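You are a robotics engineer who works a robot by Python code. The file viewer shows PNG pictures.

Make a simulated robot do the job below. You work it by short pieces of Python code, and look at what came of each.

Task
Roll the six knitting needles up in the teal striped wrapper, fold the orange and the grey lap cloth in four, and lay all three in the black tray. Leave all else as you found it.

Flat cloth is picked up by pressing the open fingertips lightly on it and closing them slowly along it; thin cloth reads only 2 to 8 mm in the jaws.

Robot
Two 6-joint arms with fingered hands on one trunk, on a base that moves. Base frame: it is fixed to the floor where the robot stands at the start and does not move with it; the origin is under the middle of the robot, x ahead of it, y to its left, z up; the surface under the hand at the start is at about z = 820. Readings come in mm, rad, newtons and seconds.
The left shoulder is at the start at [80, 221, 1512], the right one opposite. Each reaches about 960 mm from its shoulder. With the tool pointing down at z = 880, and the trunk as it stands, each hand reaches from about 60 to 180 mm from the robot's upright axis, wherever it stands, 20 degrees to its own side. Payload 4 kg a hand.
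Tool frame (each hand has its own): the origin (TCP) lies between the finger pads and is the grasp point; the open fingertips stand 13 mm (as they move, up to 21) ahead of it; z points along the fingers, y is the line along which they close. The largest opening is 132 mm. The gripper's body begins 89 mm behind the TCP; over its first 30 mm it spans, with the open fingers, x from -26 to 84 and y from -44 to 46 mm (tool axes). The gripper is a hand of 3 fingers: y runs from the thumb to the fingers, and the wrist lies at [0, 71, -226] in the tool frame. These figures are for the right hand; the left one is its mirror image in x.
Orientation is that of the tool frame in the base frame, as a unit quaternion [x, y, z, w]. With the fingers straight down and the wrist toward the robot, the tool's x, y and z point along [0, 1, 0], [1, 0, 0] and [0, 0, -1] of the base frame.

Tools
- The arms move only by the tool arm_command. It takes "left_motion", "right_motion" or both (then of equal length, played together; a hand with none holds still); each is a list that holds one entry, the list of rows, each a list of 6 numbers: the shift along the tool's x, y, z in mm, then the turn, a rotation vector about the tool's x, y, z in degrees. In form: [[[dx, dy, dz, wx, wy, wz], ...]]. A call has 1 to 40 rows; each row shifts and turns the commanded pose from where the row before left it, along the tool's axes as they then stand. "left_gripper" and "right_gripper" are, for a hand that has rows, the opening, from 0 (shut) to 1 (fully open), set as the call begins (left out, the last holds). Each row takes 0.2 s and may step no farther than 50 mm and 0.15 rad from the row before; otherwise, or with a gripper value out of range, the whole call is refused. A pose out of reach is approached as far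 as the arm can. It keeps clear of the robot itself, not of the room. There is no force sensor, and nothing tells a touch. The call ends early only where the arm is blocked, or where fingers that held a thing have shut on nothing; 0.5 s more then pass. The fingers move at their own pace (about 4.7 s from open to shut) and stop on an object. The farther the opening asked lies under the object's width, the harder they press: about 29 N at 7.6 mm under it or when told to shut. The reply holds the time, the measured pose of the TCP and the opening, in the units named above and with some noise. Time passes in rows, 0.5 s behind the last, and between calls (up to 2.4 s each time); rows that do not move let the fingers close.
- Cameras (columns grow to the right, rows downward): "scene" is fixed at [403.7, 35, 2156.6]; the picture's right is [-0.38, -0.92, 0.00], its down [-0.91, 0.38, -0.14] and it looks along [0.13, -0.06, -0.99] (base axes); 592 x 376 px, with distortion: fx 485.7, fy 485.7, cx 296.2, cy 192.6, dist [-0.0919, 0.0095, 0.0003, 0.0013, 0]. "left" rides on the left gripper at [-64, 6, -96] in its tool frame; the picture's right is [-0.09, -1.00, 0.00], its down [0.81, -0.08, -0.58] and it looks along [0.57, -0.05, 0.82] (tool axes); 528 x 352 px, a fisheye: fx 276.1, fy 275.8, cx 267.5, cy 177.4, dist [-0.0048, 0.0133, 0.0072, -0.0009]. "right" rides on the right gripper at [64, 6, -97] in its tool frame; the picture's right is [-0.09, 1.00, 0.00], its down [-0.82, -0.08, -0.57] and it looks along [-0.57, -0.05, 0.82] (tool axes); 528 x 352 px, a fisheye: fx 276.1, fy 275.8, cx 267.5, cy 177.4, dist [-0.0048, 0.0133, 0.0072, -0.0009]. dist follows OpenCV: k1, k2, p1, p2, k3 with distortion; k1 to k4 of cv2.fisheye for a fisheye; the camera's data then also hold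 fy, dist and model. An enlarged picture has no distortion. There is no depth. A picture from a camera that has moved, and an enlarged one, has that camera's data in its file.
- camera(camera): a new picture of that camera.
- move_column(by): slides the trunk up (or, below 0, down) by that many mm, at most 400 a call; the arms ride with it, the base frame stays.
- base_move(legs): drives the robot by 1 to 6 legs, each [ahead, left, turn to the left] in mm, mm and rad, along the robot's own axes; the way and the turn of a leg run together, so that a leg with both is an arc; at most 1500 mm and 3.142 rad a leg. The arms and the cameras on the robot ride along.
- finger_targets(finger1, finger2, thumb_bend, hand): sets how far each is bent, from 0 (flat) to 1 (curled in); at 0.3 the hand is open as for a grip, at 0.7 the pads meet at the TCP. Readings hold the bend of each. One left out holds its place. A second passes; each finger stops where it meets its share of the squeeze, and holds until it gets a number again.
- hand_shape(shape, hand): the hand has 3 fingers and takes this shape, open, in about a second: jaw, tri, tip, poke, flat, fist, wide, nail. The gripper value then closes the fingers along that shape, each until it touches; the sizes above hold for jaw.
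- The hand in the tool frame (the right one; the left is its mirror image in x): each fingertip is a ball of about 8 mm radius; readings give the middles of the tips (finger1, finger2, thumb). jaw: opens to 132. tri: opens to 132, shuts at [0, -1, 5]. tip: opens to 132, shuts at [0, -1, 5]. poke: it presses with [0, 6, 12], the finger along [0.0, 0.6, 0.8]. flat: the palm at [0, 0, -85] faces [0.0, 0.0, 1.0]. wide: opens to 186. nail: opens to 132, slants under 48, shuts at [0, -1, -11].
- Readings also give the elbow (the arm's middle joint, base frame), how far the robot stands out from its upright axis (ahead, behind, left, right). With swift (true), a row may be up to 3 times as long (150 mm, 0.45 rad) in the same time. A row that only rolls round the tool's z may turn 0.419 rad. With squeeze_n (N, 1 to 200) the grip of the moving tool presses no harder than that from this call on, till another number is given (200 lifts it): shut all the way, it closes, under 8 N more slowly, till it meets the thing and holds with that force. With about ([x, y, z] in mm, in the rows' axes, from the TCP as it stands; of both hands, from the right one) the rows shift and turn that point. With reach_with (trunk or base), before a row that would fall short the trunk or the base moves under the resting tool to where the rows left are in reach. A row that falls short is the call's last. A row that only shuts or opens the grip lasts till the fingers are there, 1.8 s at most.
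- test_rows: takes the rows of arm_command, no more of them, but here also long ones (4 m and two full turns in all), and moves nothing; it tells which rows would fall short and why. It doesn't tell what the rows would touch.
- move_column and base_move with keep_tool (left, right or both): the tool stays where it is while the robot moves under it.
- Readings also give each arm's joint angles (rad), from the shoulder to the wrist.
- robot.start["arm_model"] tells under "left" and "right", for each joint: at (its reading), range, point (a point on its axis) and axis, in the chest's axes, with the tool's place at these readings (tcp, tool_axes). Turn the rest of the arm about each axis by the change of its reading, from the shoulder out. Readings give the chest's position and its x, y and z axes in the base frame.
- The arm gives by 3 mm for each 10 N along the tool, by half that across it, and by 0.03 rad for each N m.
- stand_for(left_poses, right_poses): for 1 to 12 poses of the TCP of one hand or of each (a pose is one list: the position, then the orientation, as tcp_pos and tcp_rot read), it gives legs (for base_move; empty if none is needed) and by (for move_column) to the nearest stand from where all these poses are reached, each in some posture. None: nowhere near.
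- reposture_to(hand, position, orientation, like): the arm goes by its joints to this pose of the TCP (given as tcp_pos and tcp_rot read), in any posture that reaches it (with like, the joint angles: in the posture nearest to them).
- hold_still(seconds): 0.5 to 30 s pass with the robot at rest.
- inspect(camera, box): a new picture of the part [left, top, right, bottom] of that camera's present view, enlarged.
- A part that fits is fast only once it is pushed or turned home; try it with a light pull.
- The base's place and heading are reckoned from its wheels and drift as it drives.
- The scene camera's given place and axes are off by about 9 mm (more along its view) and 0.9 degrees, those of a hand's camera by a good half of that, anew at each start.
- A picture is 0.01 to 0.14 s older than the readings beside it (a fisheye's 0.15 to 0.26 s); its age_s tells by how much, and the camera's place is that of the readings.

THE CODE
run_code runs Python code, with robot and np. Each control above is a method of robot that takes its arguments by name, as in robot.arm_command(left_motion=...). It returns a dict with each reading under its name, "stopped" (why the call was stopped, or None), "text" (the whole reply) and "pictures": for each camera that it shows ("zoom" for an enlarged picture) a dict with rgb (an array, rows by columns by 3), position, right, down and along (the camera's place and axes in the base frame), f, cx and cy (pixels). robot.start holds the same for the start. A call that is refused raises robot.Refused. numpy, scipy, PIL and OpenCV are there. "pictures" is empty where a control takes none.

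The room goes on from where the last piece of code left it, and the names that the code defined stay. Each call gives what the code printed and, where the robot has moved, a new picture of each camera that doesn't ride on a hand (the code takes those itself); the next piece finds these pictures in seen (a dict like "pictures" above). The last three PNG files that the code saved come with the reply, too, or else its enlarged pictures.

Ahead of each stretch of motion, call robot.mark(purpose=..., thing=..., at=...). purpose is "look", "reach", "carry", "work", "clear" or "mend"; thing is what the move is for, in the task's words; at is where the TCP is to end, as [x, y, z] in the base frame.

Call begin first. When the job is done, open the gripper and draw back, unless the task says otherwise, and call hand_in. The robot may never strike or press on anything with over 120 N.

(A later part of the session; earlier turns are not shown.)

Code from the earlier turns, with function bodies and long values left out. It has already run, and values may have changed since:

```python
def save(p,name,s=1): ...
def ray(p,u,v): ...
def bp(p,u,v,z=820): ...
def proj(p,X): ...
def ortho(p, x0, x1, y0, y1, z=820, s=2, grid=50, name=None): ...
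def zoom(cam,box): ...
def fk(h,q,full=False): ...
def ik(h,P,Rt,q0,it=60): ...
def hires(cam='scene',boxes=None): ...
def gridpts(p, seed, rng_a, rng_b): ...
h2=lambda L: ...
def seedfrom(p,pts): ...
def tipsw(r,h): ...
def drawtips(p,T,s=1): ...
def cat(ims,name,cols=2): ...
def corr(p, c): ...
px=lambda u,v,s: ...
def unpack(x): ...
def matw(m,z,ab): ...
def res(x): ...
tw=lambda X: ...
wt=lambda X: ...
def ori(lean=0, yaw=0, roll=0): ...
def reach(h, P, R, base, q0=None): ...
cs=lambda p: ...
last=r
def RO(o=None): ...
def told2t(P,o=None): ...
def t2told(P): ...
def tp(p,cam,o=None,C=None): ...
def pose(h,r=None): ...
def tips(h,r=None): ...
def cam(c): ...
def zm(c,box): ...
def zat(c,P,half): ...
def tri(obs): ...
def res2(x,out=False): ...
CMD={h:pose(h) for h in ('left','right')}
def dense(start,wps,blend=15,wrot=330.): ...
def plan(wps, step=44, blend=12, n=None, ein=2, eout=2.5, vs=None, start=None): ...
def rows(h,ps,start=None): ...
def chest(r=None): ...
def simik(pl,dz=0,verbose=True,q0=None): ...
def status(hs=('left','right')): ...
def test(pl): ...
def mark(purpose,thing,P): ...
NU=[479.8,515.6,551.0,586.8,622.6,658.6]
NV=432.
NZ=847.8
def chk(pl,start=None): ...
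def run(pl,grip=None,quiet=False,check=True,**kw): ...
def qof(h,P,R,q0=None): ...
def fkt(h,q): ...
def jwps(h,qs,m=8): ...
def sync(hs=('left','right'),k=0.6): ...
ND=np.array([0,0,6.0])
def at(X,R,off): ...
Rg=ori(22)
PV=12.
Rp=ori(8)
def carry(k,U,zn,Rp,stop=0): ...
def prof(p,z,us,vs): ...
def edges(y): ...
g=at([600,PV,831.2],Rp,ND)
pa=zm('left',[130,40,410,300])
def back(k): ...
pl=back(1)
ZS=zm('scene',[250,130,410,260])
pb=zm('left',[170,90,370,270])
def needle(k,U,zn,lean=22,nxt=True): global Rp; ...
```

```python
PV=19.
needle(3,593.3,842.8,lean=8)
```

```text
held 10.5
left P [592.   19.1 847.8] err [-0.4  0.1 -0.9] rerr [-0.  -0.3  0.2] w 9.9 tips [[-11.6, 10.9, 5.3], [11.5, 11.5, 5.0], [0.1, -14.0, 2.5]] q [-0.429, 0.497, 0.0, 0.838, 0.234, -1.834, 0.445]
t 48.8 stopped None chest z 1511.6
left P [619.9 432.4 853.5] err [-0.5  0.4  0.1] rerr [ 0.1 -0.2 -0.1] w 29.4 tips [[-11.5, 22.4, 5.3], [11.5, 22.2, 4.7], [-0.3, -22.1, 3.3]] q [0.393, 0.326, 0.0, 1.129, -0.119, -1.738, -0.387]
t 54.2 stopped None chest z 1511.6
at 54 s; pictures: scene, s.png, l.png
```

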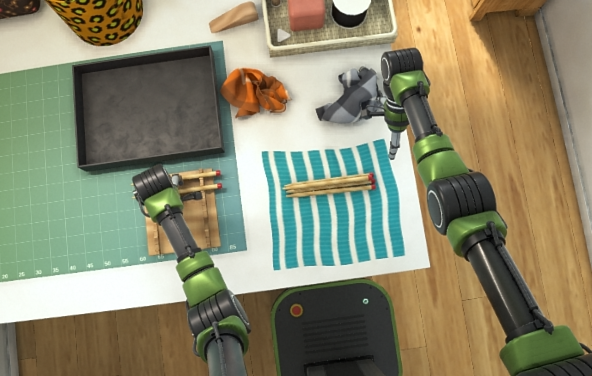

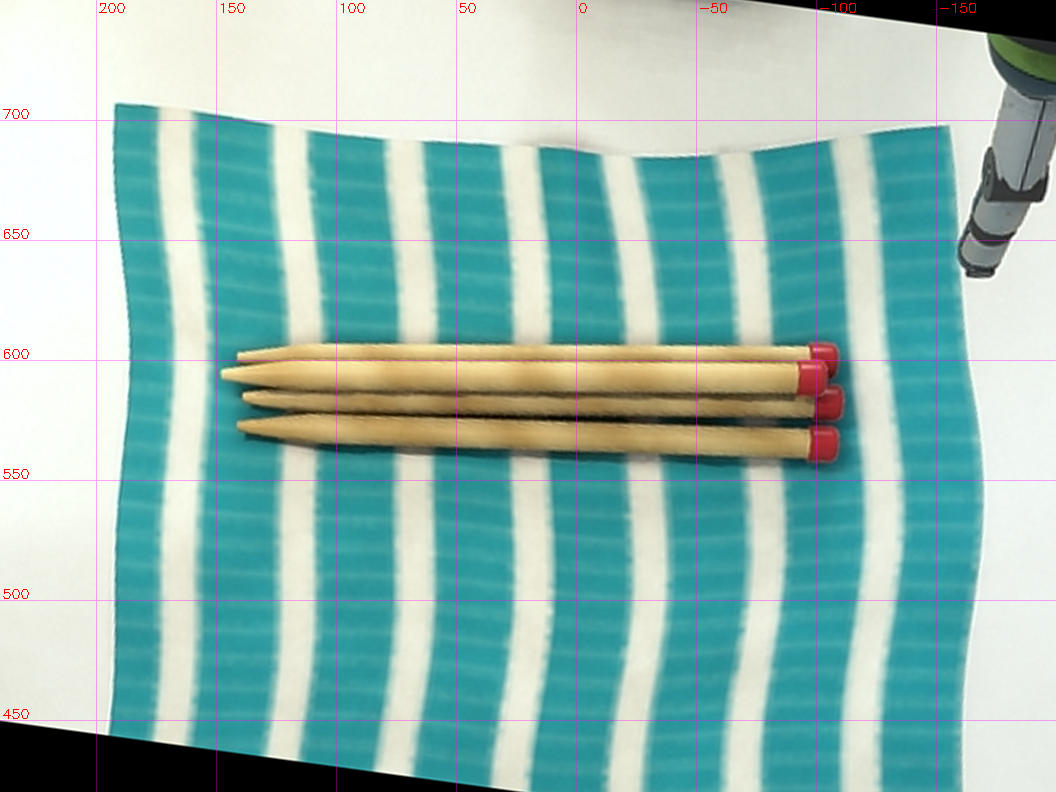

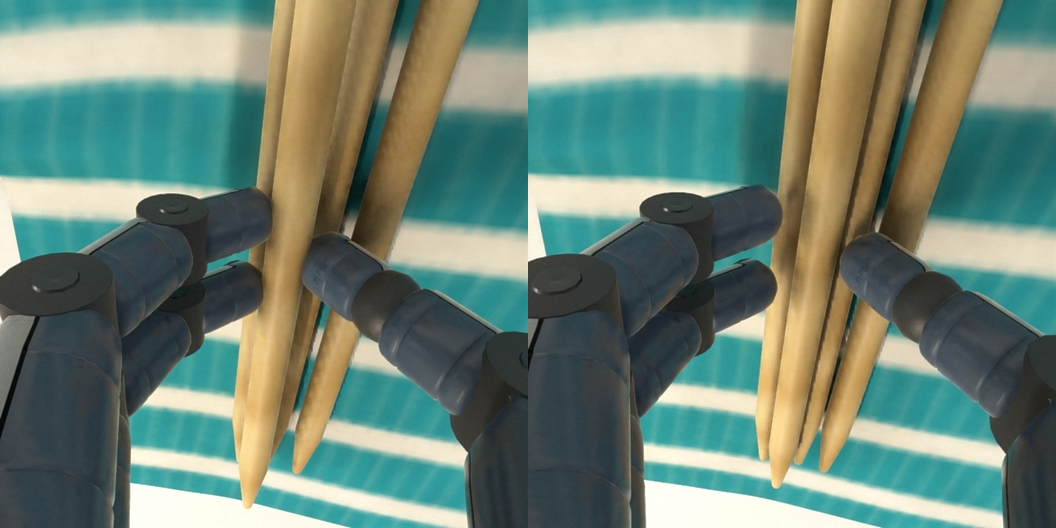

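```python
PV=17.
needle(4,578.0,847,lean=22)
```

```text
held 9.0
left P [575.7  15.8 852.5] err [-0.1 -1.2 -0.1] rerr [-0.2  0.2  0. ] w 9.0 tips [[-11.9, 11.6, 3.6], [11.7, 11.1, 4.2], [-0.5, -13.1, 2.8]] q [-0.499, 0.269, 0.0, 1.206, 0.157, -1.749, 0.515]
t 59.6 stopped None chest z 1511.6
left P [656.4 431.5 853.5] err [ 0.1 -0.5  0.1] rerr [-0.1  0.1 -0. ] w 28.8 tips [[-12.1, 22.3, 5.2], [11.7, 21.4, 5.5], [0.3, -22.2, 3.8]] q [0.367, 0.449, 0.0, 0.942, -0.108, -1.682, -0.354]
t 65.3 stopped None chest z 1511.6
at 65 s; pictures: scene, s.png, l.png
```

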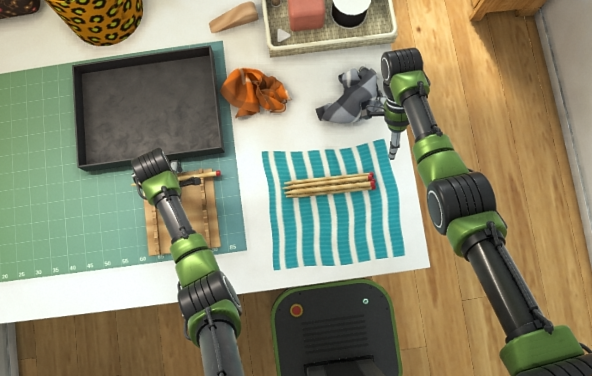

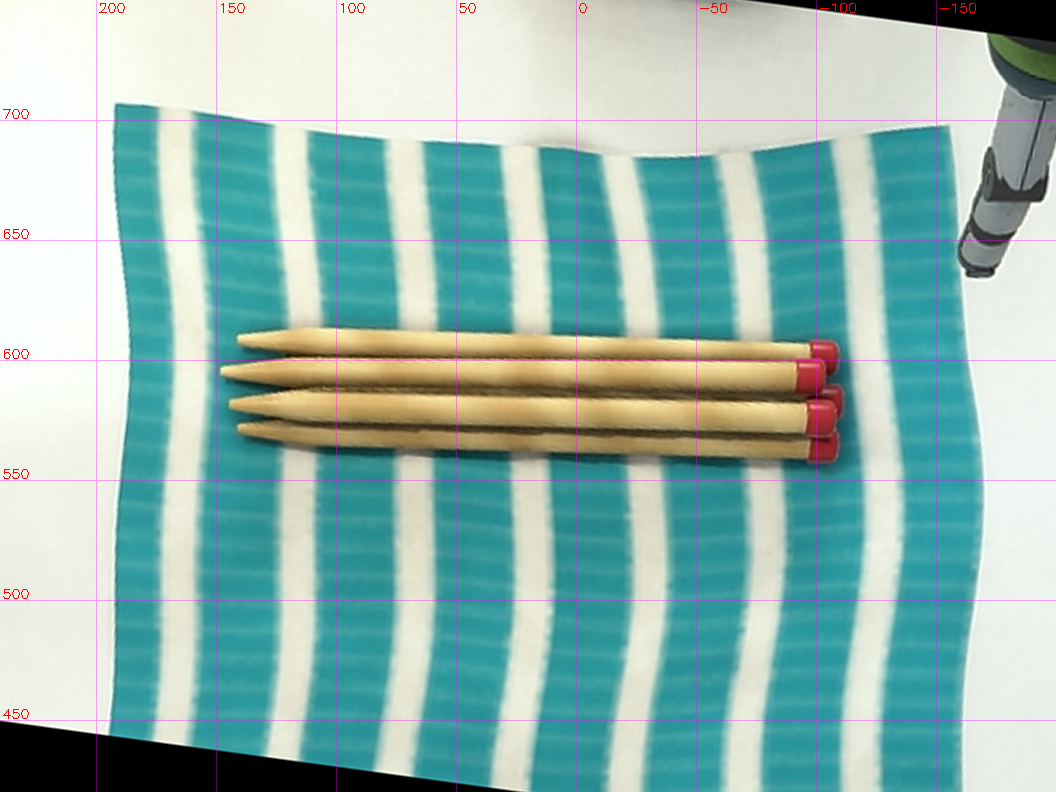

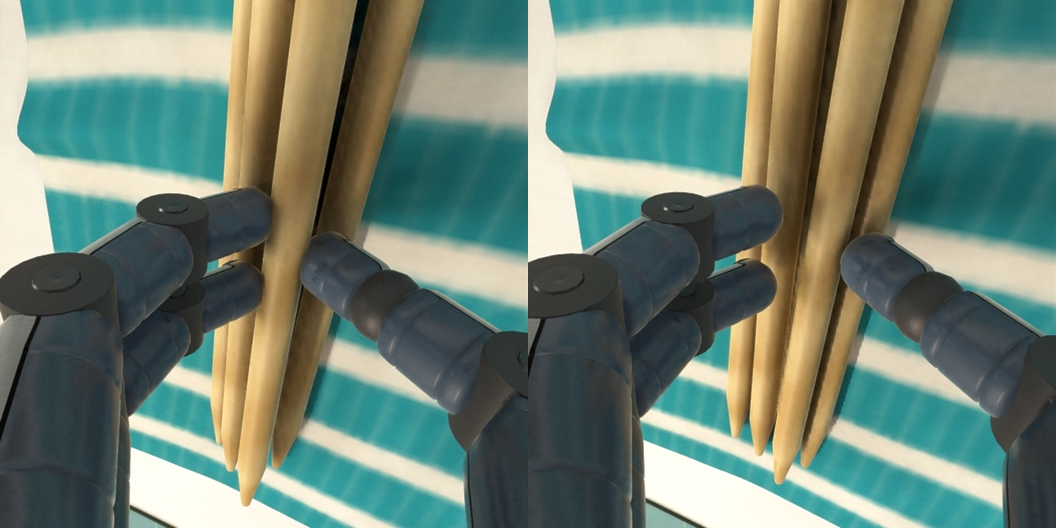

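```python
PV=14.
needle(5,586.3,849.5,lean=10,nxt=False)
ZS=zm('scene',[250,125,410,245]); ortho(ZS,420,750,-200,240,z=828,s=2.4,name='s.png')
```

```text
held 8.4
left P [585.8  13.7 854.4] err [ 0.6 -0.3 -1. ] rerr [ 0.  -0.2  0.2] w 8.4 tips [[-11.5, 10.3, 4.7], [12.0, 11.0, 4.6], [-0.6, -13.0, 3.2]] q [-0.45, 0.445, 0.0, 0.944, 0.232, -1.852, 0.475]
t 71.2 stopped None chest z 1511.6
at 72 s; pictures: scene, l.png, s.png
```

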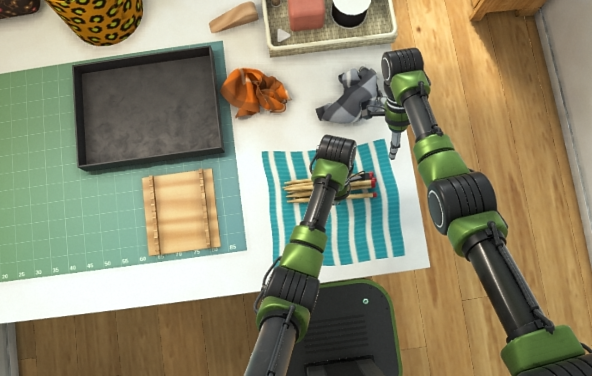

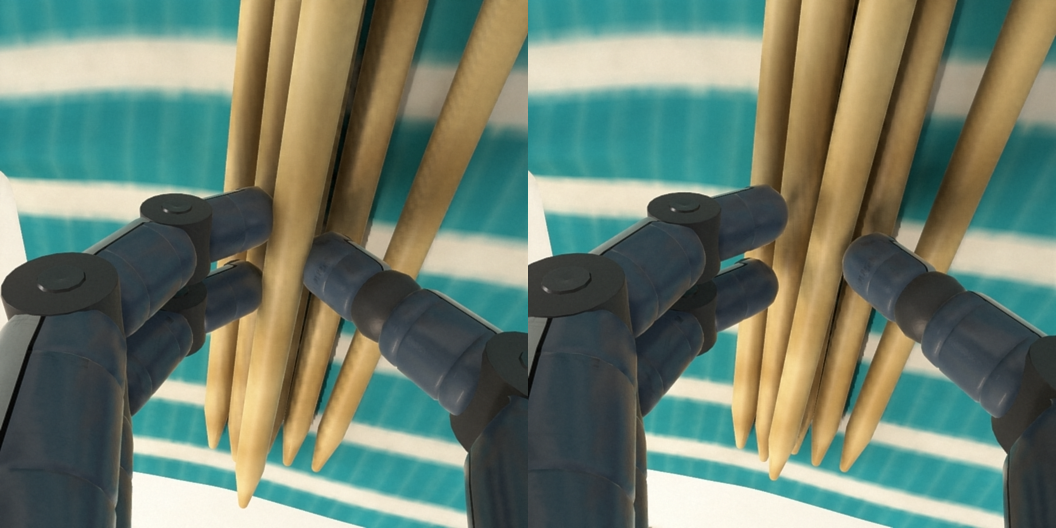

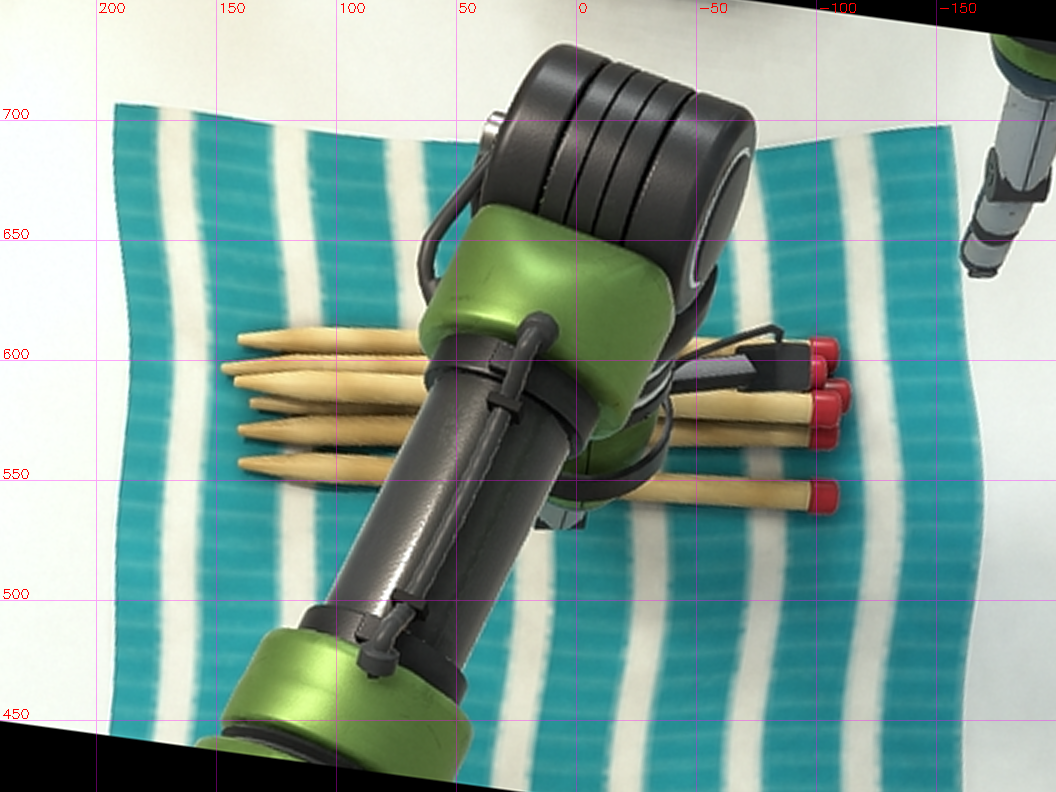

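```python
c,Rc=chest(); print(c,np.degrees(np.arctan2(Rc[1,0],Rc[0,0])))
def reach2(h,P,R,du,dz,q0=None):
    c,Rc=chest(); c=c+[du,0,dz]
    best=None
    for q in ([q0] if q0 is not None else [])+[np.array([0,0.4,0,1.0,0,-1.7,0.])]:
        q,e=ik(h,Rc.T@(np.array(P)-c),Rc.T@R,q,150)
        if best is None or e<best[1]: best=(q,e)
        if e<1: break
    return best
for du in (0,60,110,160):
  for dz in (-40,0,35,70):
    o=[]
    for nm,h,P,R in [('eL','left',(678,125,835),ori(0)),('eR','right',(668,-95,835),ori(0)),('upR','right',(660,-95,880),ori(15)),('g-10','left',(565,100,836),ori(-10)),('gR-10','right',(565,-75,836),ori(-10)),('g0R','right',(565,-75,836),ori(0)),('g500','right',(500,-75,836),ori(0)),('r70','right',(400,-75,890),ori(70))]:
        q,e=reach2(h,P,R,du,dz); o.append(f'{nm}:{e:.0f}({q[3]:.1f},{q[5]:.2f})')
    print(du,dz,' '.join(o))
```

```text
[  63.62    26.616 1511.6  ] -0.5538191538795375
0 -40 eL:29(0.2,-1.77) eR:18(0.4,-1.89) upR:0(1.1,-2.00) g-10:39(0.7,-2.01) gR-10:46(0.7,-2.01) g0R:39(1.1,-2.01) g500:66(1.4,-2.01) r70:0(2.0,-1.11)
0 0 eL:52(0.2,-1.71) eR:45(0.2,-1.71) upR:0(1.0,-1.87) g-10:2(0.1,-1.78) gR-10:1(0.2,-1.85) g0R:0(0.9,-1.98) g500:23(1.2,-2.01) r70:0(1.8,-1.02)
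0 35 eL:70(0.2,-1.66) eR:64(0.2,-1.66) upR:0(0.8,-1.73) g-10:28(0.4,-1.91) gR-10:26(0.4,-1.91) g0R:0(0.6,-1.81) g500:0(1.0,-1.96) r70:0(1.7,-0.94)
0 70 eL:90(0.2,-1.61) eR:83(0.2,-1.61) upR:0(0.5,-1.53) g-10:54(0.2,-1.73) gR-10:53(0.2,-1.74) g0R:78(0.3,-1.64) g500:0(0.8,-1.82) r70:0(1.5,-0.86)
60 -40 eL:0(0.7,-2.01) eR:12(0.8,-2.01) upR:27(1.4,-2.01) g-10:84(1.1,-2.01) gR-10:92(1.1,-2.01) g0R:64(1.3,-2.01) g500:76(1.6,-2.01) r70:0(2.0,-1.29)
60 0 eL:0(0.3,-1.72) eR:0(0.5,-1.84) upR:0(1.3,-1.97) g-10:34(0.9,-2.01) gR-10:41(0.9,-2.01) g0R:22(1.2,-2.01) g500:35(1.4,-2.01) r70:0(1.8,-1.21)
60 35 eL:31(0.2,-1.64) eR:17(0.4,-1.76) upR:0(1.1,-1.86) g-10:0(0.6,-1.95) gR-10:0(0.7,-1.97) g0R:0(1.0,-1.95) g500:0(1.3,-2.01) r70:0(1.7,-1.13)
60 70 eL:52(0.2,-1.59) eR:45(0.2,-1.59) upR:0(1.0,-1.73) g-10:53(0.4,-1.77) gR-10:8(0.0,-1.56) g0R:0(0.8,-1.81) g500:0(1.1,-1.89) r70:0(1.6,-1.06)
110 -40 eL:38(1.1,-2.01) eR:47(1.1,-2.01) upR:41(1.6,-2.01) g-10:102(1.3,-2.01) gR-10:111(1.3,-2.01) g0R:74(1.5,-2.01) g500:75(1.7,-2.01) r70:0(2.0,-1.50)
110 0 eL:0(0.9,-1.98) eR:0(0.9,-2.01) upR:3(1.4,-2.01) g-10:56(1.1,-2.01) gR-10:64(1.2,-2.01) g0R:33(1.4,-2.01) g500:35(1.5,-2.01) r70:0(1.8,-1.41)
110 35 eL:0(0.6,-1.81) eR:0(0.7,-1.86) upR:0(1.3,-1.91) g-10:15(1.0,-2.01) gR-10:22(1.0,-2.01) g0R:0(1.2,-2.00) g500:2(1.4,-2.01) r70:0(1.7,-1.33)
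110 70 eL:11(0.0,-1.36) eR:6(0.2,-1.57) upR:0(1.2,-1.80) g-10:0(0.7,-1.90) gR-10:0(0.7,-1.92) g0R:0(1.0,-1.88) g500:0(1.3,-1.91) r70:0(1.6,-1.25)
160 -40 eL:60(1.3,-2.01) eR:67(1.3,-2.01) upR:48(1.7,-2.01) g-10:108(1.5,-2.01) gR-10:120(1.5,-2.01) g0R:76(1.7,-2.01) g500:66(1.8,-2.01) r70:100(2.0,-1.71)
160 0 eL:17(1.1,-2.01) eR:24(1.2,-2.01) upR:10(1.6,-2.01) g-10:65(1.3,-2.01) gR-10:74(1.3,-2.01) g0R:36(1.5,-2.01) g500:29(1.7,-2.01) r70:100(1.8,-1.61)
160 35 eL:0(0.9,-1.93) eR:0(1.0,-1.96) upR:0(1.5,-1.94) g-10:28(1.2,-2.01) gR-10:36(1.2,-2.01) g0R:2(1.4,-2.01) g500:0(1.5,-2.00) r70:100(1.7,-1.53)
160 70 eL:0(0.7,-1.78) eR:0(0.8,-1.81) upR:0(1.4,-1.83) g-10:0(1.0,-1.97) gR-10:0(1.0,-1.99) g0R:0(1.2,-1.90) g500:0(1.4,-1.90) r70:100(1.5,-1.44)
at 72 s; pictures: none, as the robot has not moved
```

```python
sync(('left',),0.5); CMD['right']=pose('right')
Zc=zm('scene',[250,125,410,245])
cL=bp(Zc,*proj(Zc,[707.3,192.3,828])[0],822); cR=bp(Zc,*proj(Zc,[698,-155.5,828])[0],822); print(cL,cR)
def ydir(yaw): return np.array([np.cos(np.radians(yaw)),np.sin(np.radians(yaw)),0])
OP=40
gL=np.r_[(cL+ydir(-135)*(9+8+OP/2))[:2],832.5]; gR=np.r_[(cR+ydir(135)*(9+8+OP/2))[:2],832.5]
PL,RL=CMD['left']; PR,RR=CMD['right']
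W={'left':[(PL+[-3,0,24],ori(14,-5)),((600,60,888),ori(12,-45)),((645,135,880),ori(3,-100)),(gL+[0,0,16],ori(0,-135))],
   'right':[((692,-144,932),ori(2,18)),((680,-140,915),ori(2,55)),((674,-133,885),ori(0,103)),(gR+[0,0,16],ori(0,135))]}
pl=plan(W,blend=18,vs=[0.7,1,1,1],ein=1.5,step=46); s=simik(pl); print(s['left'][0][-1],s['right'][0][-1]); print(chk(pl))
for h,y,v in (('left',-180,100),('right',180,-70)):
    q=s[h][0][-1]
    for ln in (0,30,0,-15,-30,-50):
        q,e=qof(h,(560,v,845),ori(ln,y),q); print(h,ln,q.round(2),round(e))
```

```text
[708.791 192.528 822.   ] [ 699.449 -156.845  822.   ]
left n 22 max err 0.0 at 21 qmin [-0.46  0.38  0.    0.94 -0.69 -1.98 -1.85] qmax [-0.25  0.45  0.    1.13  0.23 -1.07  0.46] dq 0.16
right n 22 max err 0.1 at 0 qmin [-0.26  0.37  0.    0.33 -0.71 -1.97 -1.89] qmax [-0.09  0.92  0.    1.    0.04 -1.07  0.06] dq 0.12
[-0.249  0.406  0.     0.955 -0.683 -1.075 -1.851] [-0.241  0.374  0.     1.005 -0.672 -1.072 -1.888]
True
left 0 [-0.39  0.01  0.    1.48 -0.33 -0.86 -2.61] 0
left 30 [-0.29  0.35  0.    1.05 -0.05 -1.23 -2.83] 0
left 0 [-0.39  0.01  0.    1.48 -0.33 -0.86 -2.61] 0
left -15 [-0.45 -0.11  0.    1.53 -0.68 -0.62 -2.28] 0
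left -30 [-0.53 -0.19  0.    1.48 -1.35 -0.51 -1.62] 0
left -50 [-0.62 -0.18  0.    1.24 -2.16 -0.79 -0.81] 0
right 0 [-0.35 -0.    0.    1.49 -0.29 -0.84 -2.68] 0
right 30 [-0.27  0.34  0.    1.06 -0.05 -1.23 -2.87] 0
right 0 [-0.35 -0.    0.    1.49 -0.29 -0.84 -2.68] 0
right -15 [-0.41 -0.13  0.    1.54 -0.61 -0.58 -2.37] 0
right -30 [-0.47 -0.2   0.    1.49 -1.35 -0.45 -1.65] 0
right -50 [-0.56 -0.2   0.    1.26 -2.25 -0.73 -0.75] 0
at 72 s; pictures: scene, 119_zoom.png
```

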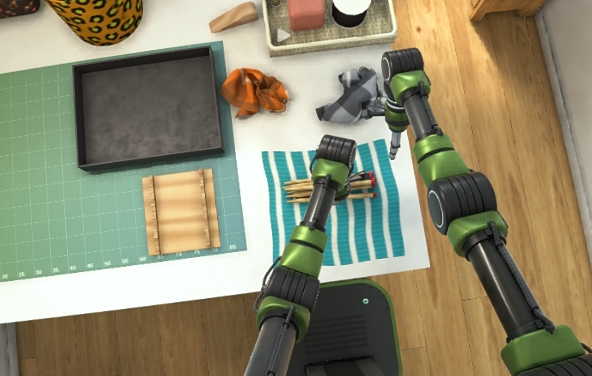

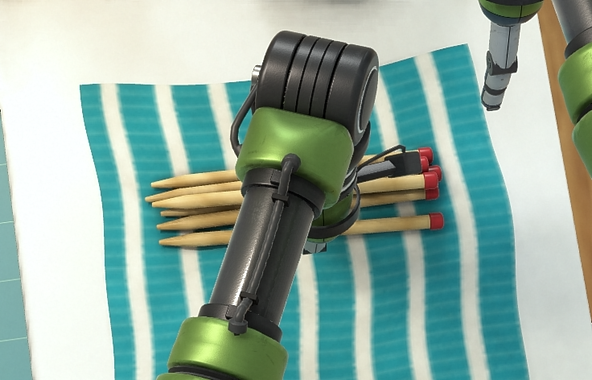

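```python
mark('reach','teal striped wrapper, far corners',gL)
run(pl,{'left':OP,'right':OP}); sync(k=0.6)
def look2(name='h.png',box=(90,20,440,330),s=1.3,draw=False):
    ps=[zm(h,list(box)) for h in ('left','right')]
    cat([drawtips(p,tips(h) if draw else [],s) for p,h in zip(ps,('left','right'))],name); return ps
ps=look2(draw=True)
ZS=zm('scene',[240,120,430,280]); save(ZS,'s.png',2)
```

```text
left P [682.8 165.9 847.9] err [ 0.2 -0.5 -0.6] rerr [ 0.3  0.1 -0.1] w 39.6 tips [[-12.2, 28.6, 6.4], [11.7, 28.6, 4.8], [-0.7, -28.7, 3.7]] q [-0.255, 0.394, 0.0, 0.977, -0.684, -1.086, -1.854]
right P [ 671.2 -130.6  849.6] err [-2.1  0.1  1.1] rerr [-0.3  0.2  0. ] w 39.3 tips [[11.9, 28.4, 4.9], [-11.6, 27.8, 5.0], [0.3, -28.8, 4.6]] q [-0.243, 0.354, 0.0, 1.044, -0.67, -1.091, -1.899]
t 78.0 stopped None chest z 1511.6
at 78 s; pictures: scene, h.png, s.png
```

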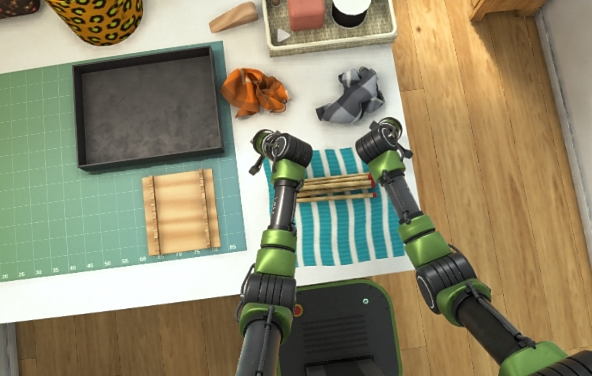

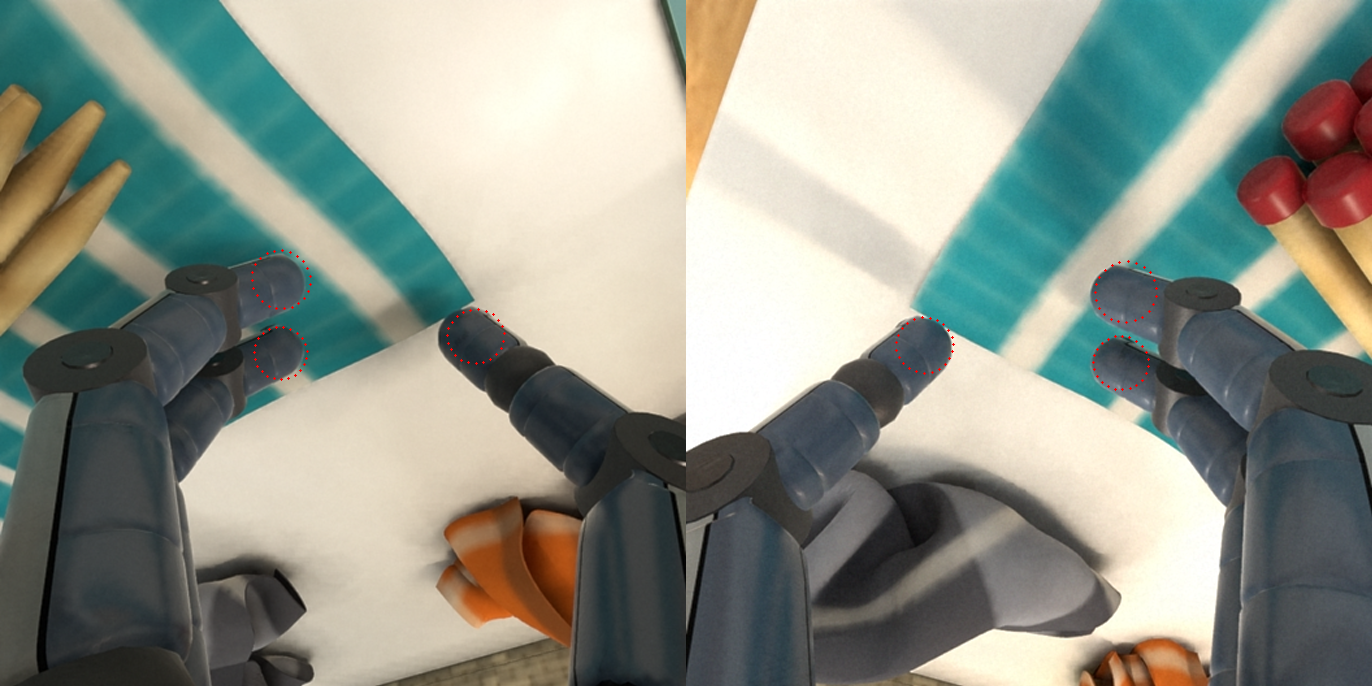

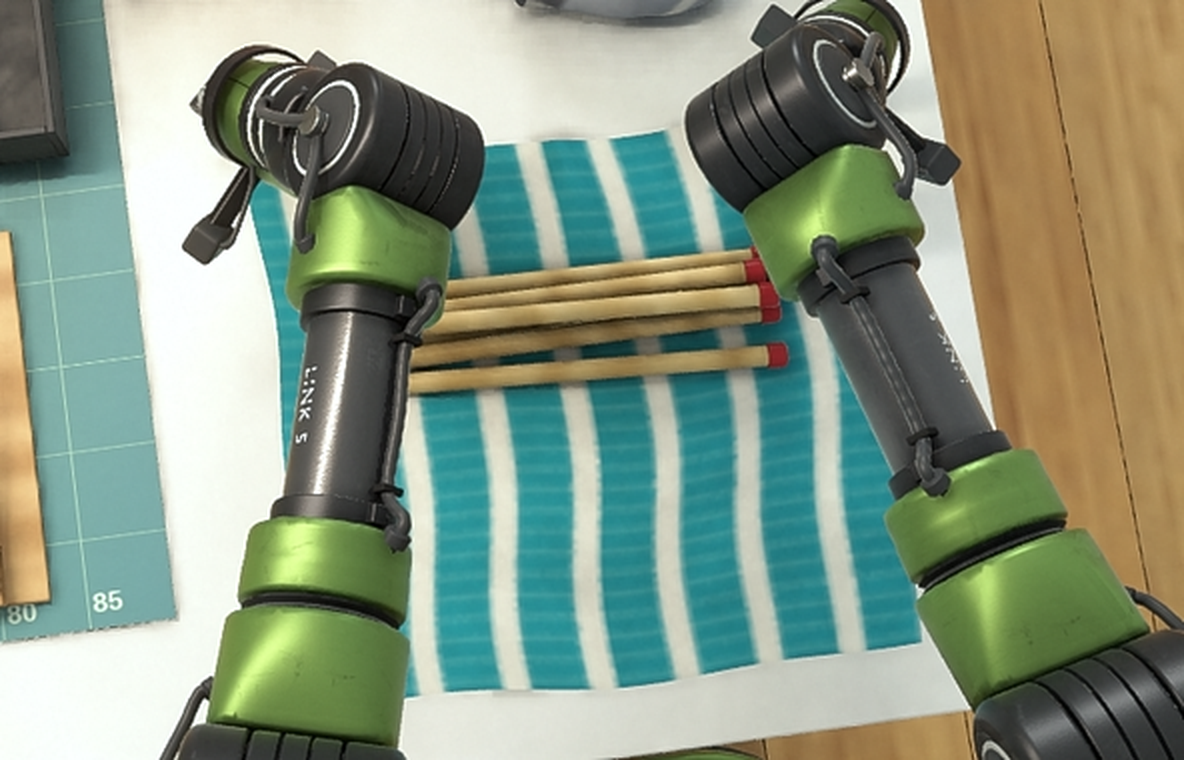

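```python
cL2=bp(ps[0],*px(473,302,1.3),821.5); cR2=bp(ps[1],*px(913-686,303,1.3),821.5); print(cL2,cR2)
gL=np.r_[(cL2+ydir(-135)*(9+8+OP/2))[:2],832.5]; gR=np.r_[(cR2+ydir(135)*(9+8+OP/2))[:2],832.5]
RL=ori(0,-135); RR=ori(0,135)
mark('reach','teal striped wrapper, far corners',gL)
run(plan({'left':[(gL,RL)],'right':[(gR,RR)]},n=4,ein=0.5,eout=3))
pa=look2('h0.png')
pl=plan({'left':[(gL+10*ydir(-135),RL)],'right':[(gR+10*ydir(135),RR)]},n=7,ein=0,eout=0)
for h in pl: pl[h]+= [pl[h][-1]]*2
run(pl,{'left':0,'right':0},squeeze_n=20)
ps=look2()
```

```text
[706.522 190.205 821.5  ] [ 696.2   -158.826  821.5  ]
left P [680.6 163.5 835. ] err [ 0.3 -0.6  2.5] rerr [-0.2  0.1 -0. ] w 40.2 tips [[-12.5, 28.0, 5.3], [12.3, 26.6, 5.1], [-0.7, -28.7, 3.7]] q [-0.257, 0.407, 0.0, 0.918, -0.695, -1.049, -1.817]
right P [ 669.3 -132.5  834.9] err [-0.8  0.2  2.4] rerr [ 0.2 -0.3  0. ] w 39.3 tips [[11.9, 28.4, 4.9], [-11.6, 27.8, 5.0], [0.3, -28.8, 4.6]] q [-0.237, 0.358, 0.0, 0.991, -0.682, -1.04, -1.864]
t 79.1 stopped None chest z 1511.8
left P [674.2 156.2 836. ] err [ 0.9 -0.8  3.5] rerr [-0.5  0.  -0. ] w 0.0 tips [[-11.9, 3.5, 6.3], [11.4, 3.4, 6.1], [0.6, -6.1, 5.9]] q [-0.272, 0.391, 0.0, 0.944, -0.691, -1.065, -1.812]
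right P [ 662.6 -125.2  836.3] err [-0.3  0.4  3.8] rerr [ 0.2 -0.4  0. ] w 0.0 tips [[12.4, 5.9, 7.5], [-12.3, 9.9, 6.3], [-0.2, -4.6, 6.2]] q [-0.255, 0.34, 0.0, 1.019, -0.681, -1.059, -1.857]
t 81.4 stopped None chest z 1511.7
at 82 s; pictures: scene, h0.png, h.png
```

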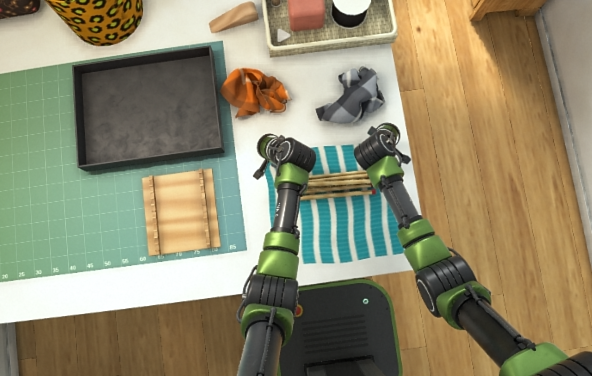

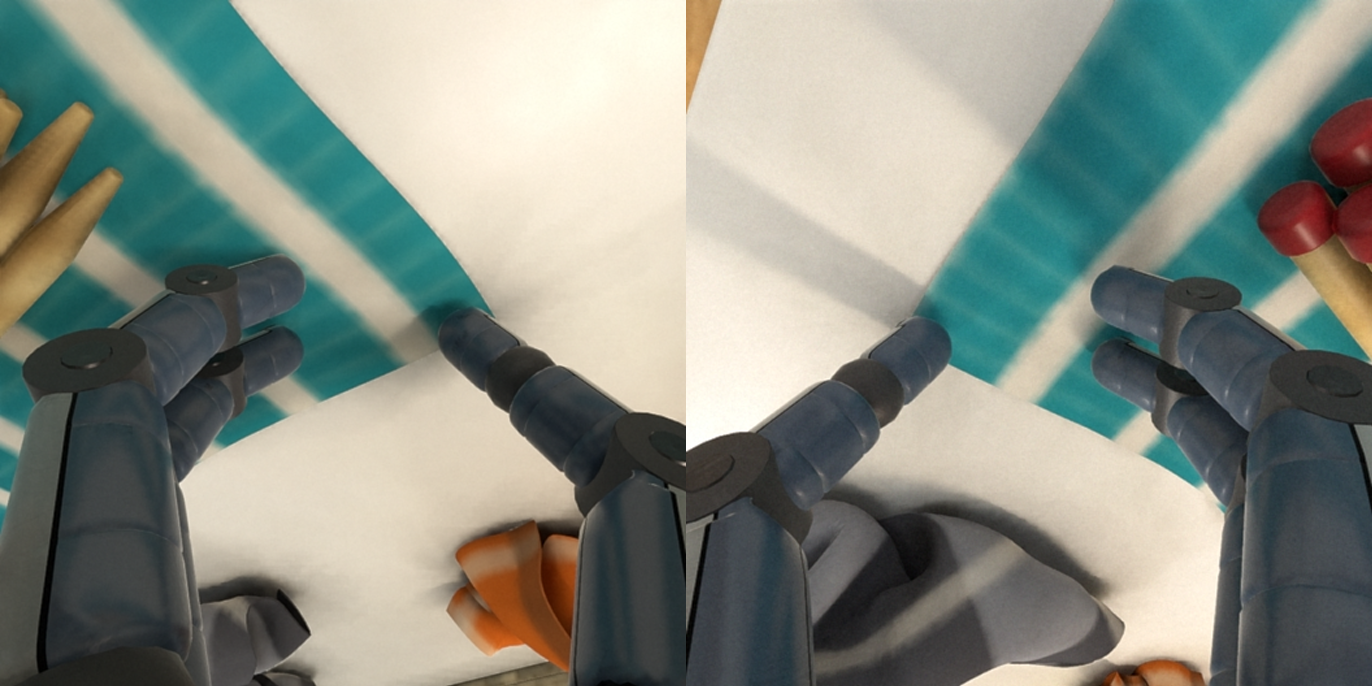

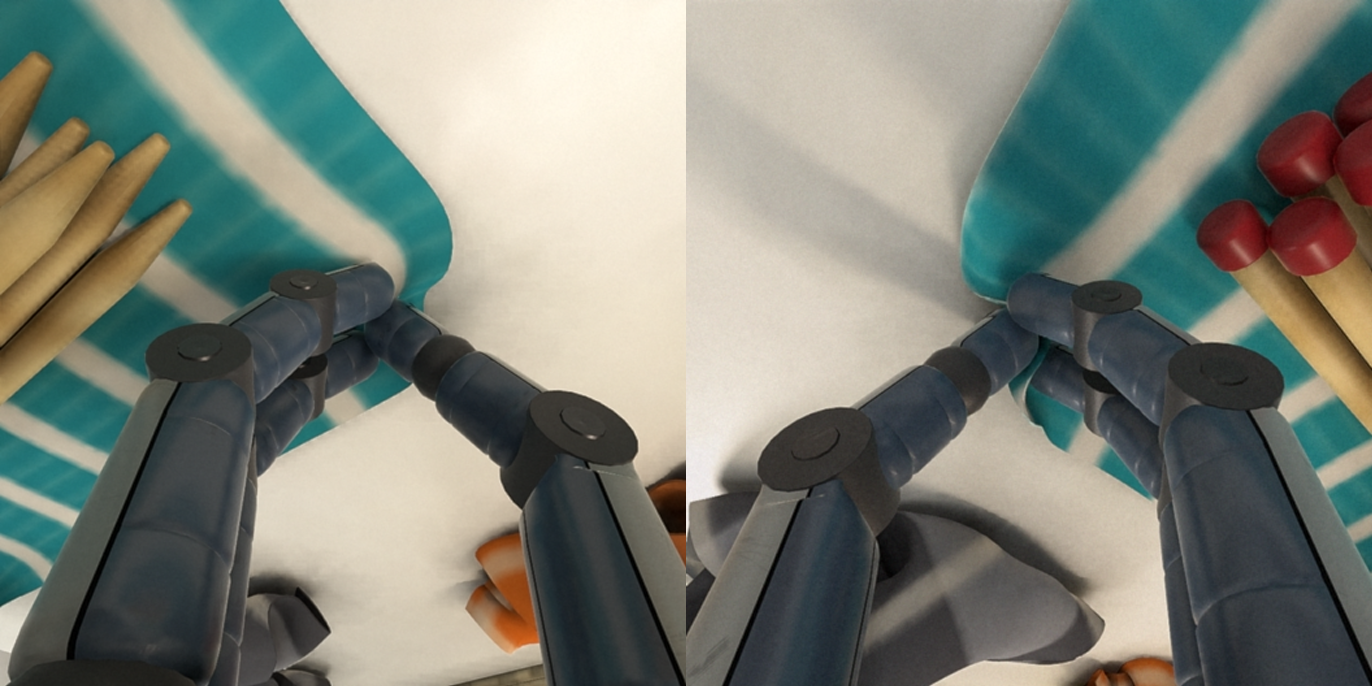

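```python
ps=look2(box=(215,110,345,240)); print(last['text'][:900])
```

```text
time_s: 81.4
left_tcp_pos: [693.0, -34.9, 836.0]
left_tcp_rot: [0.863, -0.506, 0.001, 0.004]
left_grip_width: 0.0
left_shape: jaw
left_bend: [0.72, 0.71, 0.7]
left_fingertips: [[-11.9, 3.5, 6.3], [11.4, 3.4, 6.1], [0.6, -6.1, 5.9]]
left_joint angles: [-0.272, 0.391, 0.0, 0.944, -0.691, -1.065, -1.812]
left_elbow: [355.0, 104.0, 1180.0]
right_tcp_pos: [605.7, -302.6, 836.3]
right_tcp_rot: [-0.253, 0.967, 0.0, 0.004]
right_grip_width: 0.0
right_shape: jaw
right_bend: [0.7, 0.69, 0.7]
right_fingertips: [[12.4, 5.9, 7.5], [-12.3, 9.9, 6.3], [-0.2, -4.6, 6.2]]
right_joint angles: [-0.255, 0.34, 0.0, 1.019, -0.681, -1.059, -1.857]
right_elbow: [241.0, -231.0, 1171.0]
left joints allow a turn about the tool's z of: [0.873, -0.873]
right joints allow a turn about the tool's z of: [1.047, -0.698]
trunk travel left (down, up): [-764.0, 76.0]
robot x, y, heading: [67.0, 10.1, -0.282]
stands out: [6
at 82 s; pictures: h.png
```

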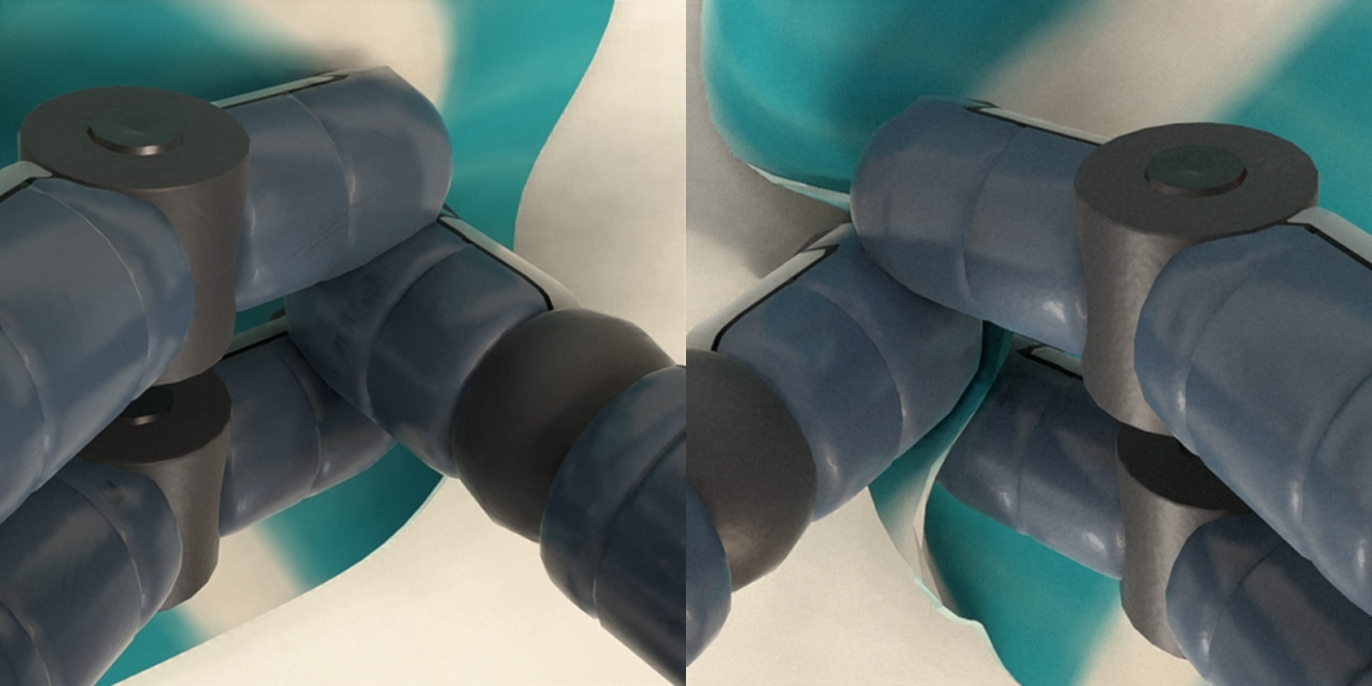

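```python
P,R=CMD['left']
mark('work','teal striped wrapper',P+[0,0,15])
run(plan({'left':[(P+[0,0,15],R)]},n=3,ein=1,eout=1))
pa=zm('left',[150,60,400,290]); save(pa,'l.png',2)
```

```text
left P [672.9 156.8 847.5] err [-0.3 -0.2 -0. ] rerr [-0.3  0.2 -0. ] w 0.0 tips [[-12.3, 1.0, 5.6], [12.5, 0.3, 4.4], [-0.7, -2.9, 3.0]] q [-0.272, 0.372, 0.0, 1.012, -0.675, -1.107, -1.848]
t 83.2 stopped None chest z 1511.6
at 83 s; pictures: scene, l.png
```

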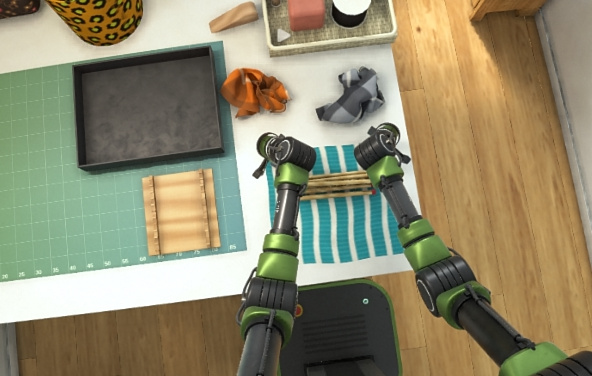

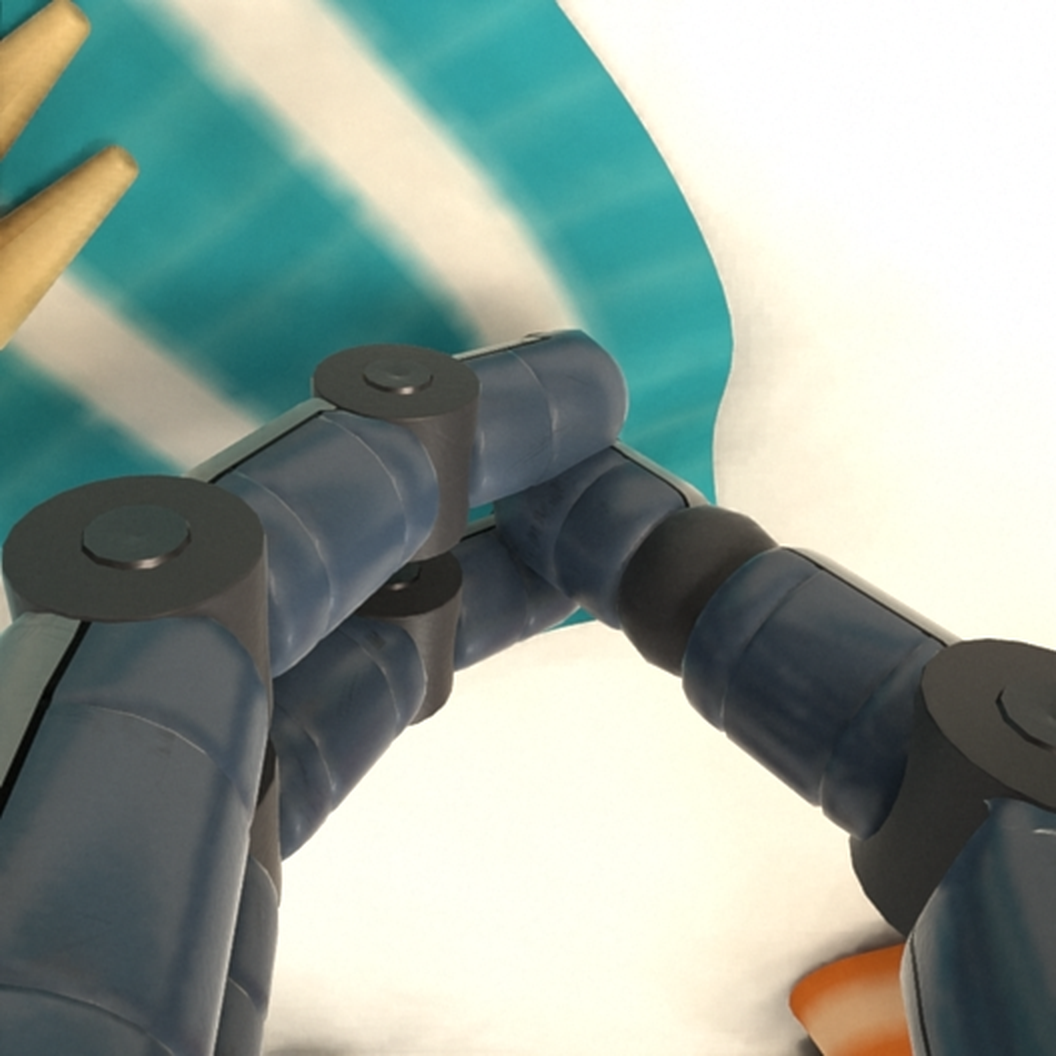

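```python
mark('mend','teal striped wrapper, far left corner',CMD['left'][0])
run({'left':[CMD['left']]},{'left':64})
pa=zm('left',[110,30,430,320]); save(pa,'l.png',2)
ortho(pa,600,760,70,240,z=822,s=5,grid=10,name='o.png')
```

```text
left P [673.1 156.7 847.7] err [-0.2 -0.3  0.2] rerr [-0.3  0.2 -0. ] w 63.3 tips [[-11.9, 40.2, 4.7], [12.2, 40.9, 4.8], [0.3, -40.9, 3.2]] q [-0.272, 0.372, 0.0, 1.012, -0.675, -1.107, -1.848]
t 84.5 stopped None chest z 1511.6
at 85 s; pictures: scene, l.png, o.png
```

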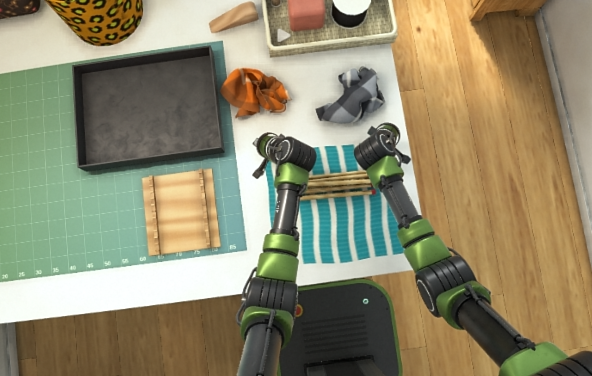

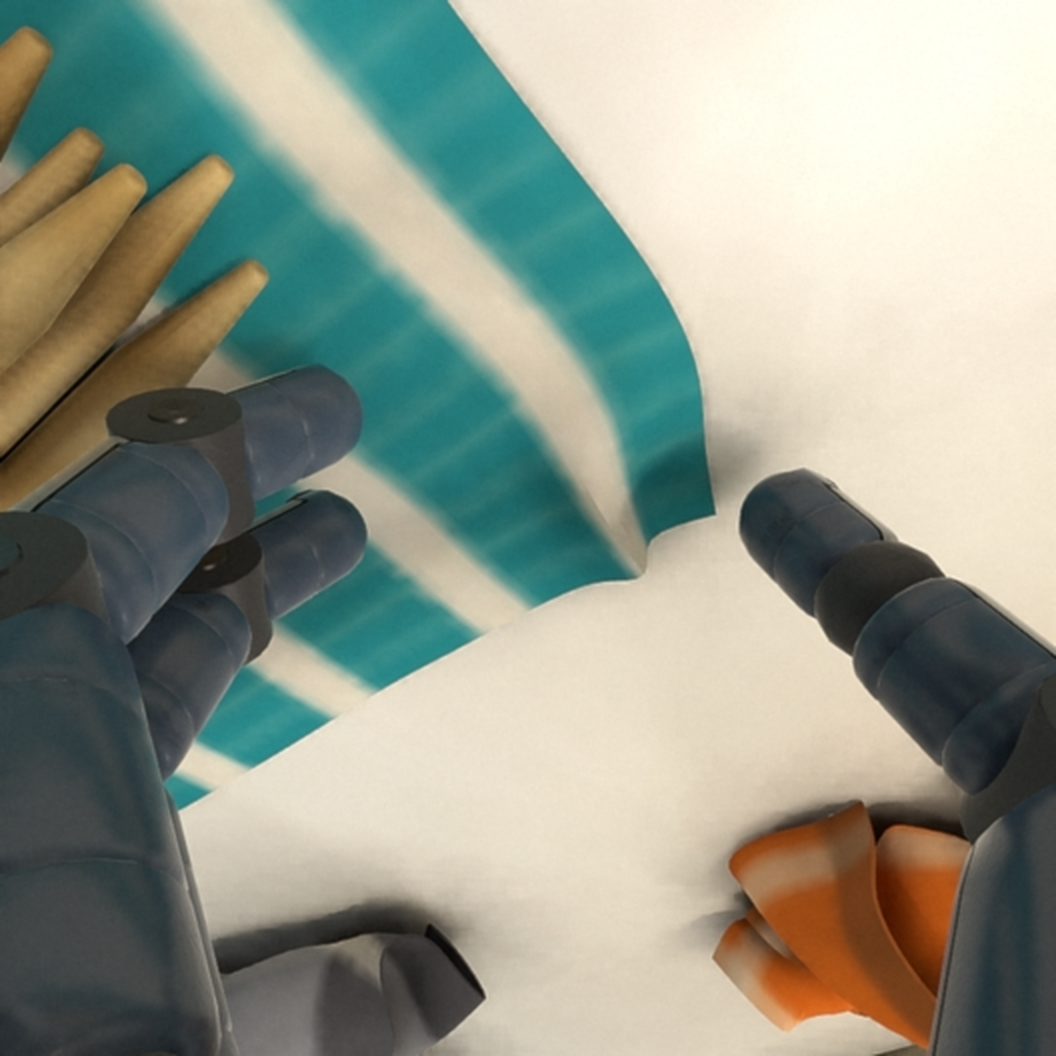

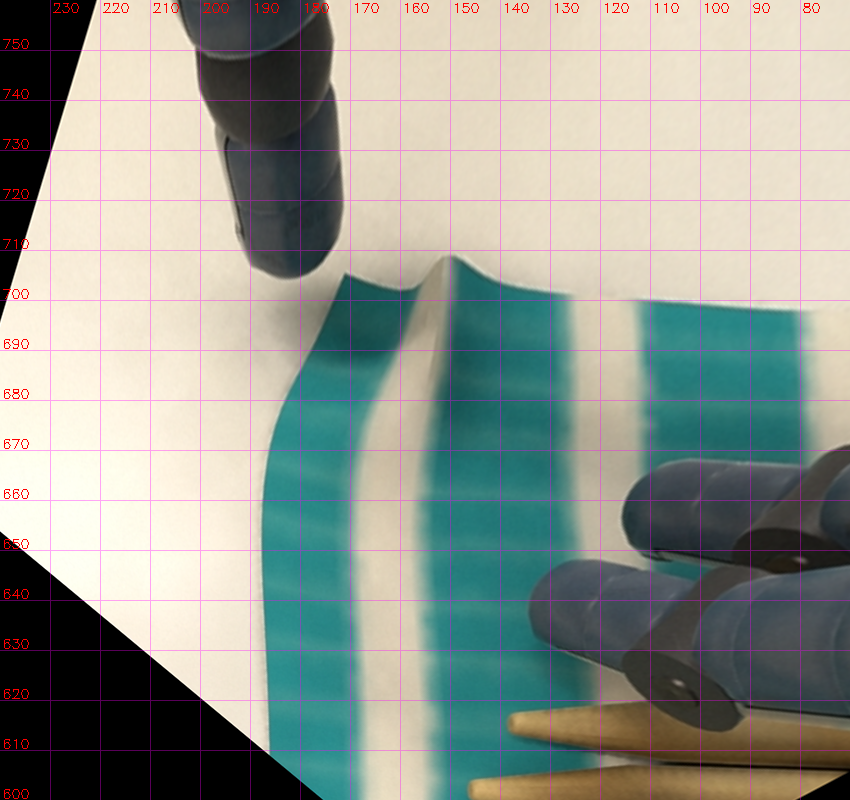

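```python
yawL=-110; RL=ori(0,yawL); gL=np.r_[(np.array([690,163,0])+ydir(yawL)*38)[:2],833.8]
mark('mend','teal striped wrapper, far left corner',gL)
run(plan({'left':[(gL+[0,0,10],RL),(gL,RL)]},blend=5,vs=[1,0.2]),{'left':60})
pa=zm('left',[110,30,430,320])
pl=plan({'left':[(gL+14*ydir(yawL),RL)]},n=16,ein=0,eout=0)
run(pl,{'left':0},squeeze_n=7)
pb=zm('left',[110,30,430,320]); pc=zm('left',[215,110,345,240])
cat([pa['rgb'],pb['rgb'],pc['rgb']],'l.png',3)
```

```text
left P [677.4 126.4 835. ] err [ 0.4 -0.8  1.2] rerr [ 0.   0.2 -0. ] w 59.7 tips [[-11.9, 38.2, 5.1], [12.6, 38.9, 5.1], [-0.5, -38.1, 3.6]] q [-0.34, 0.585, 0.0, 0.62, -0.73, -1.295, -1.328]
t 86.6 stopped None chest z 1511.7
left P [673.4 113.6 835.3] err [ 1.2 -0.6  1.5] rerr [-0.1  0.1 -0. ] w 0.0 tips [[-12.2, 10.9, 4.4], [12.7, 11.3, 5.2], [0.1, -1.2, 3.5]] q [-0.367, 0.585, 0.0, 0.623, -0.726, -1.311, -1.311]
t 93.6 stopped None chest z 1511.7
at 94 s; pictures: scene, l.png
```

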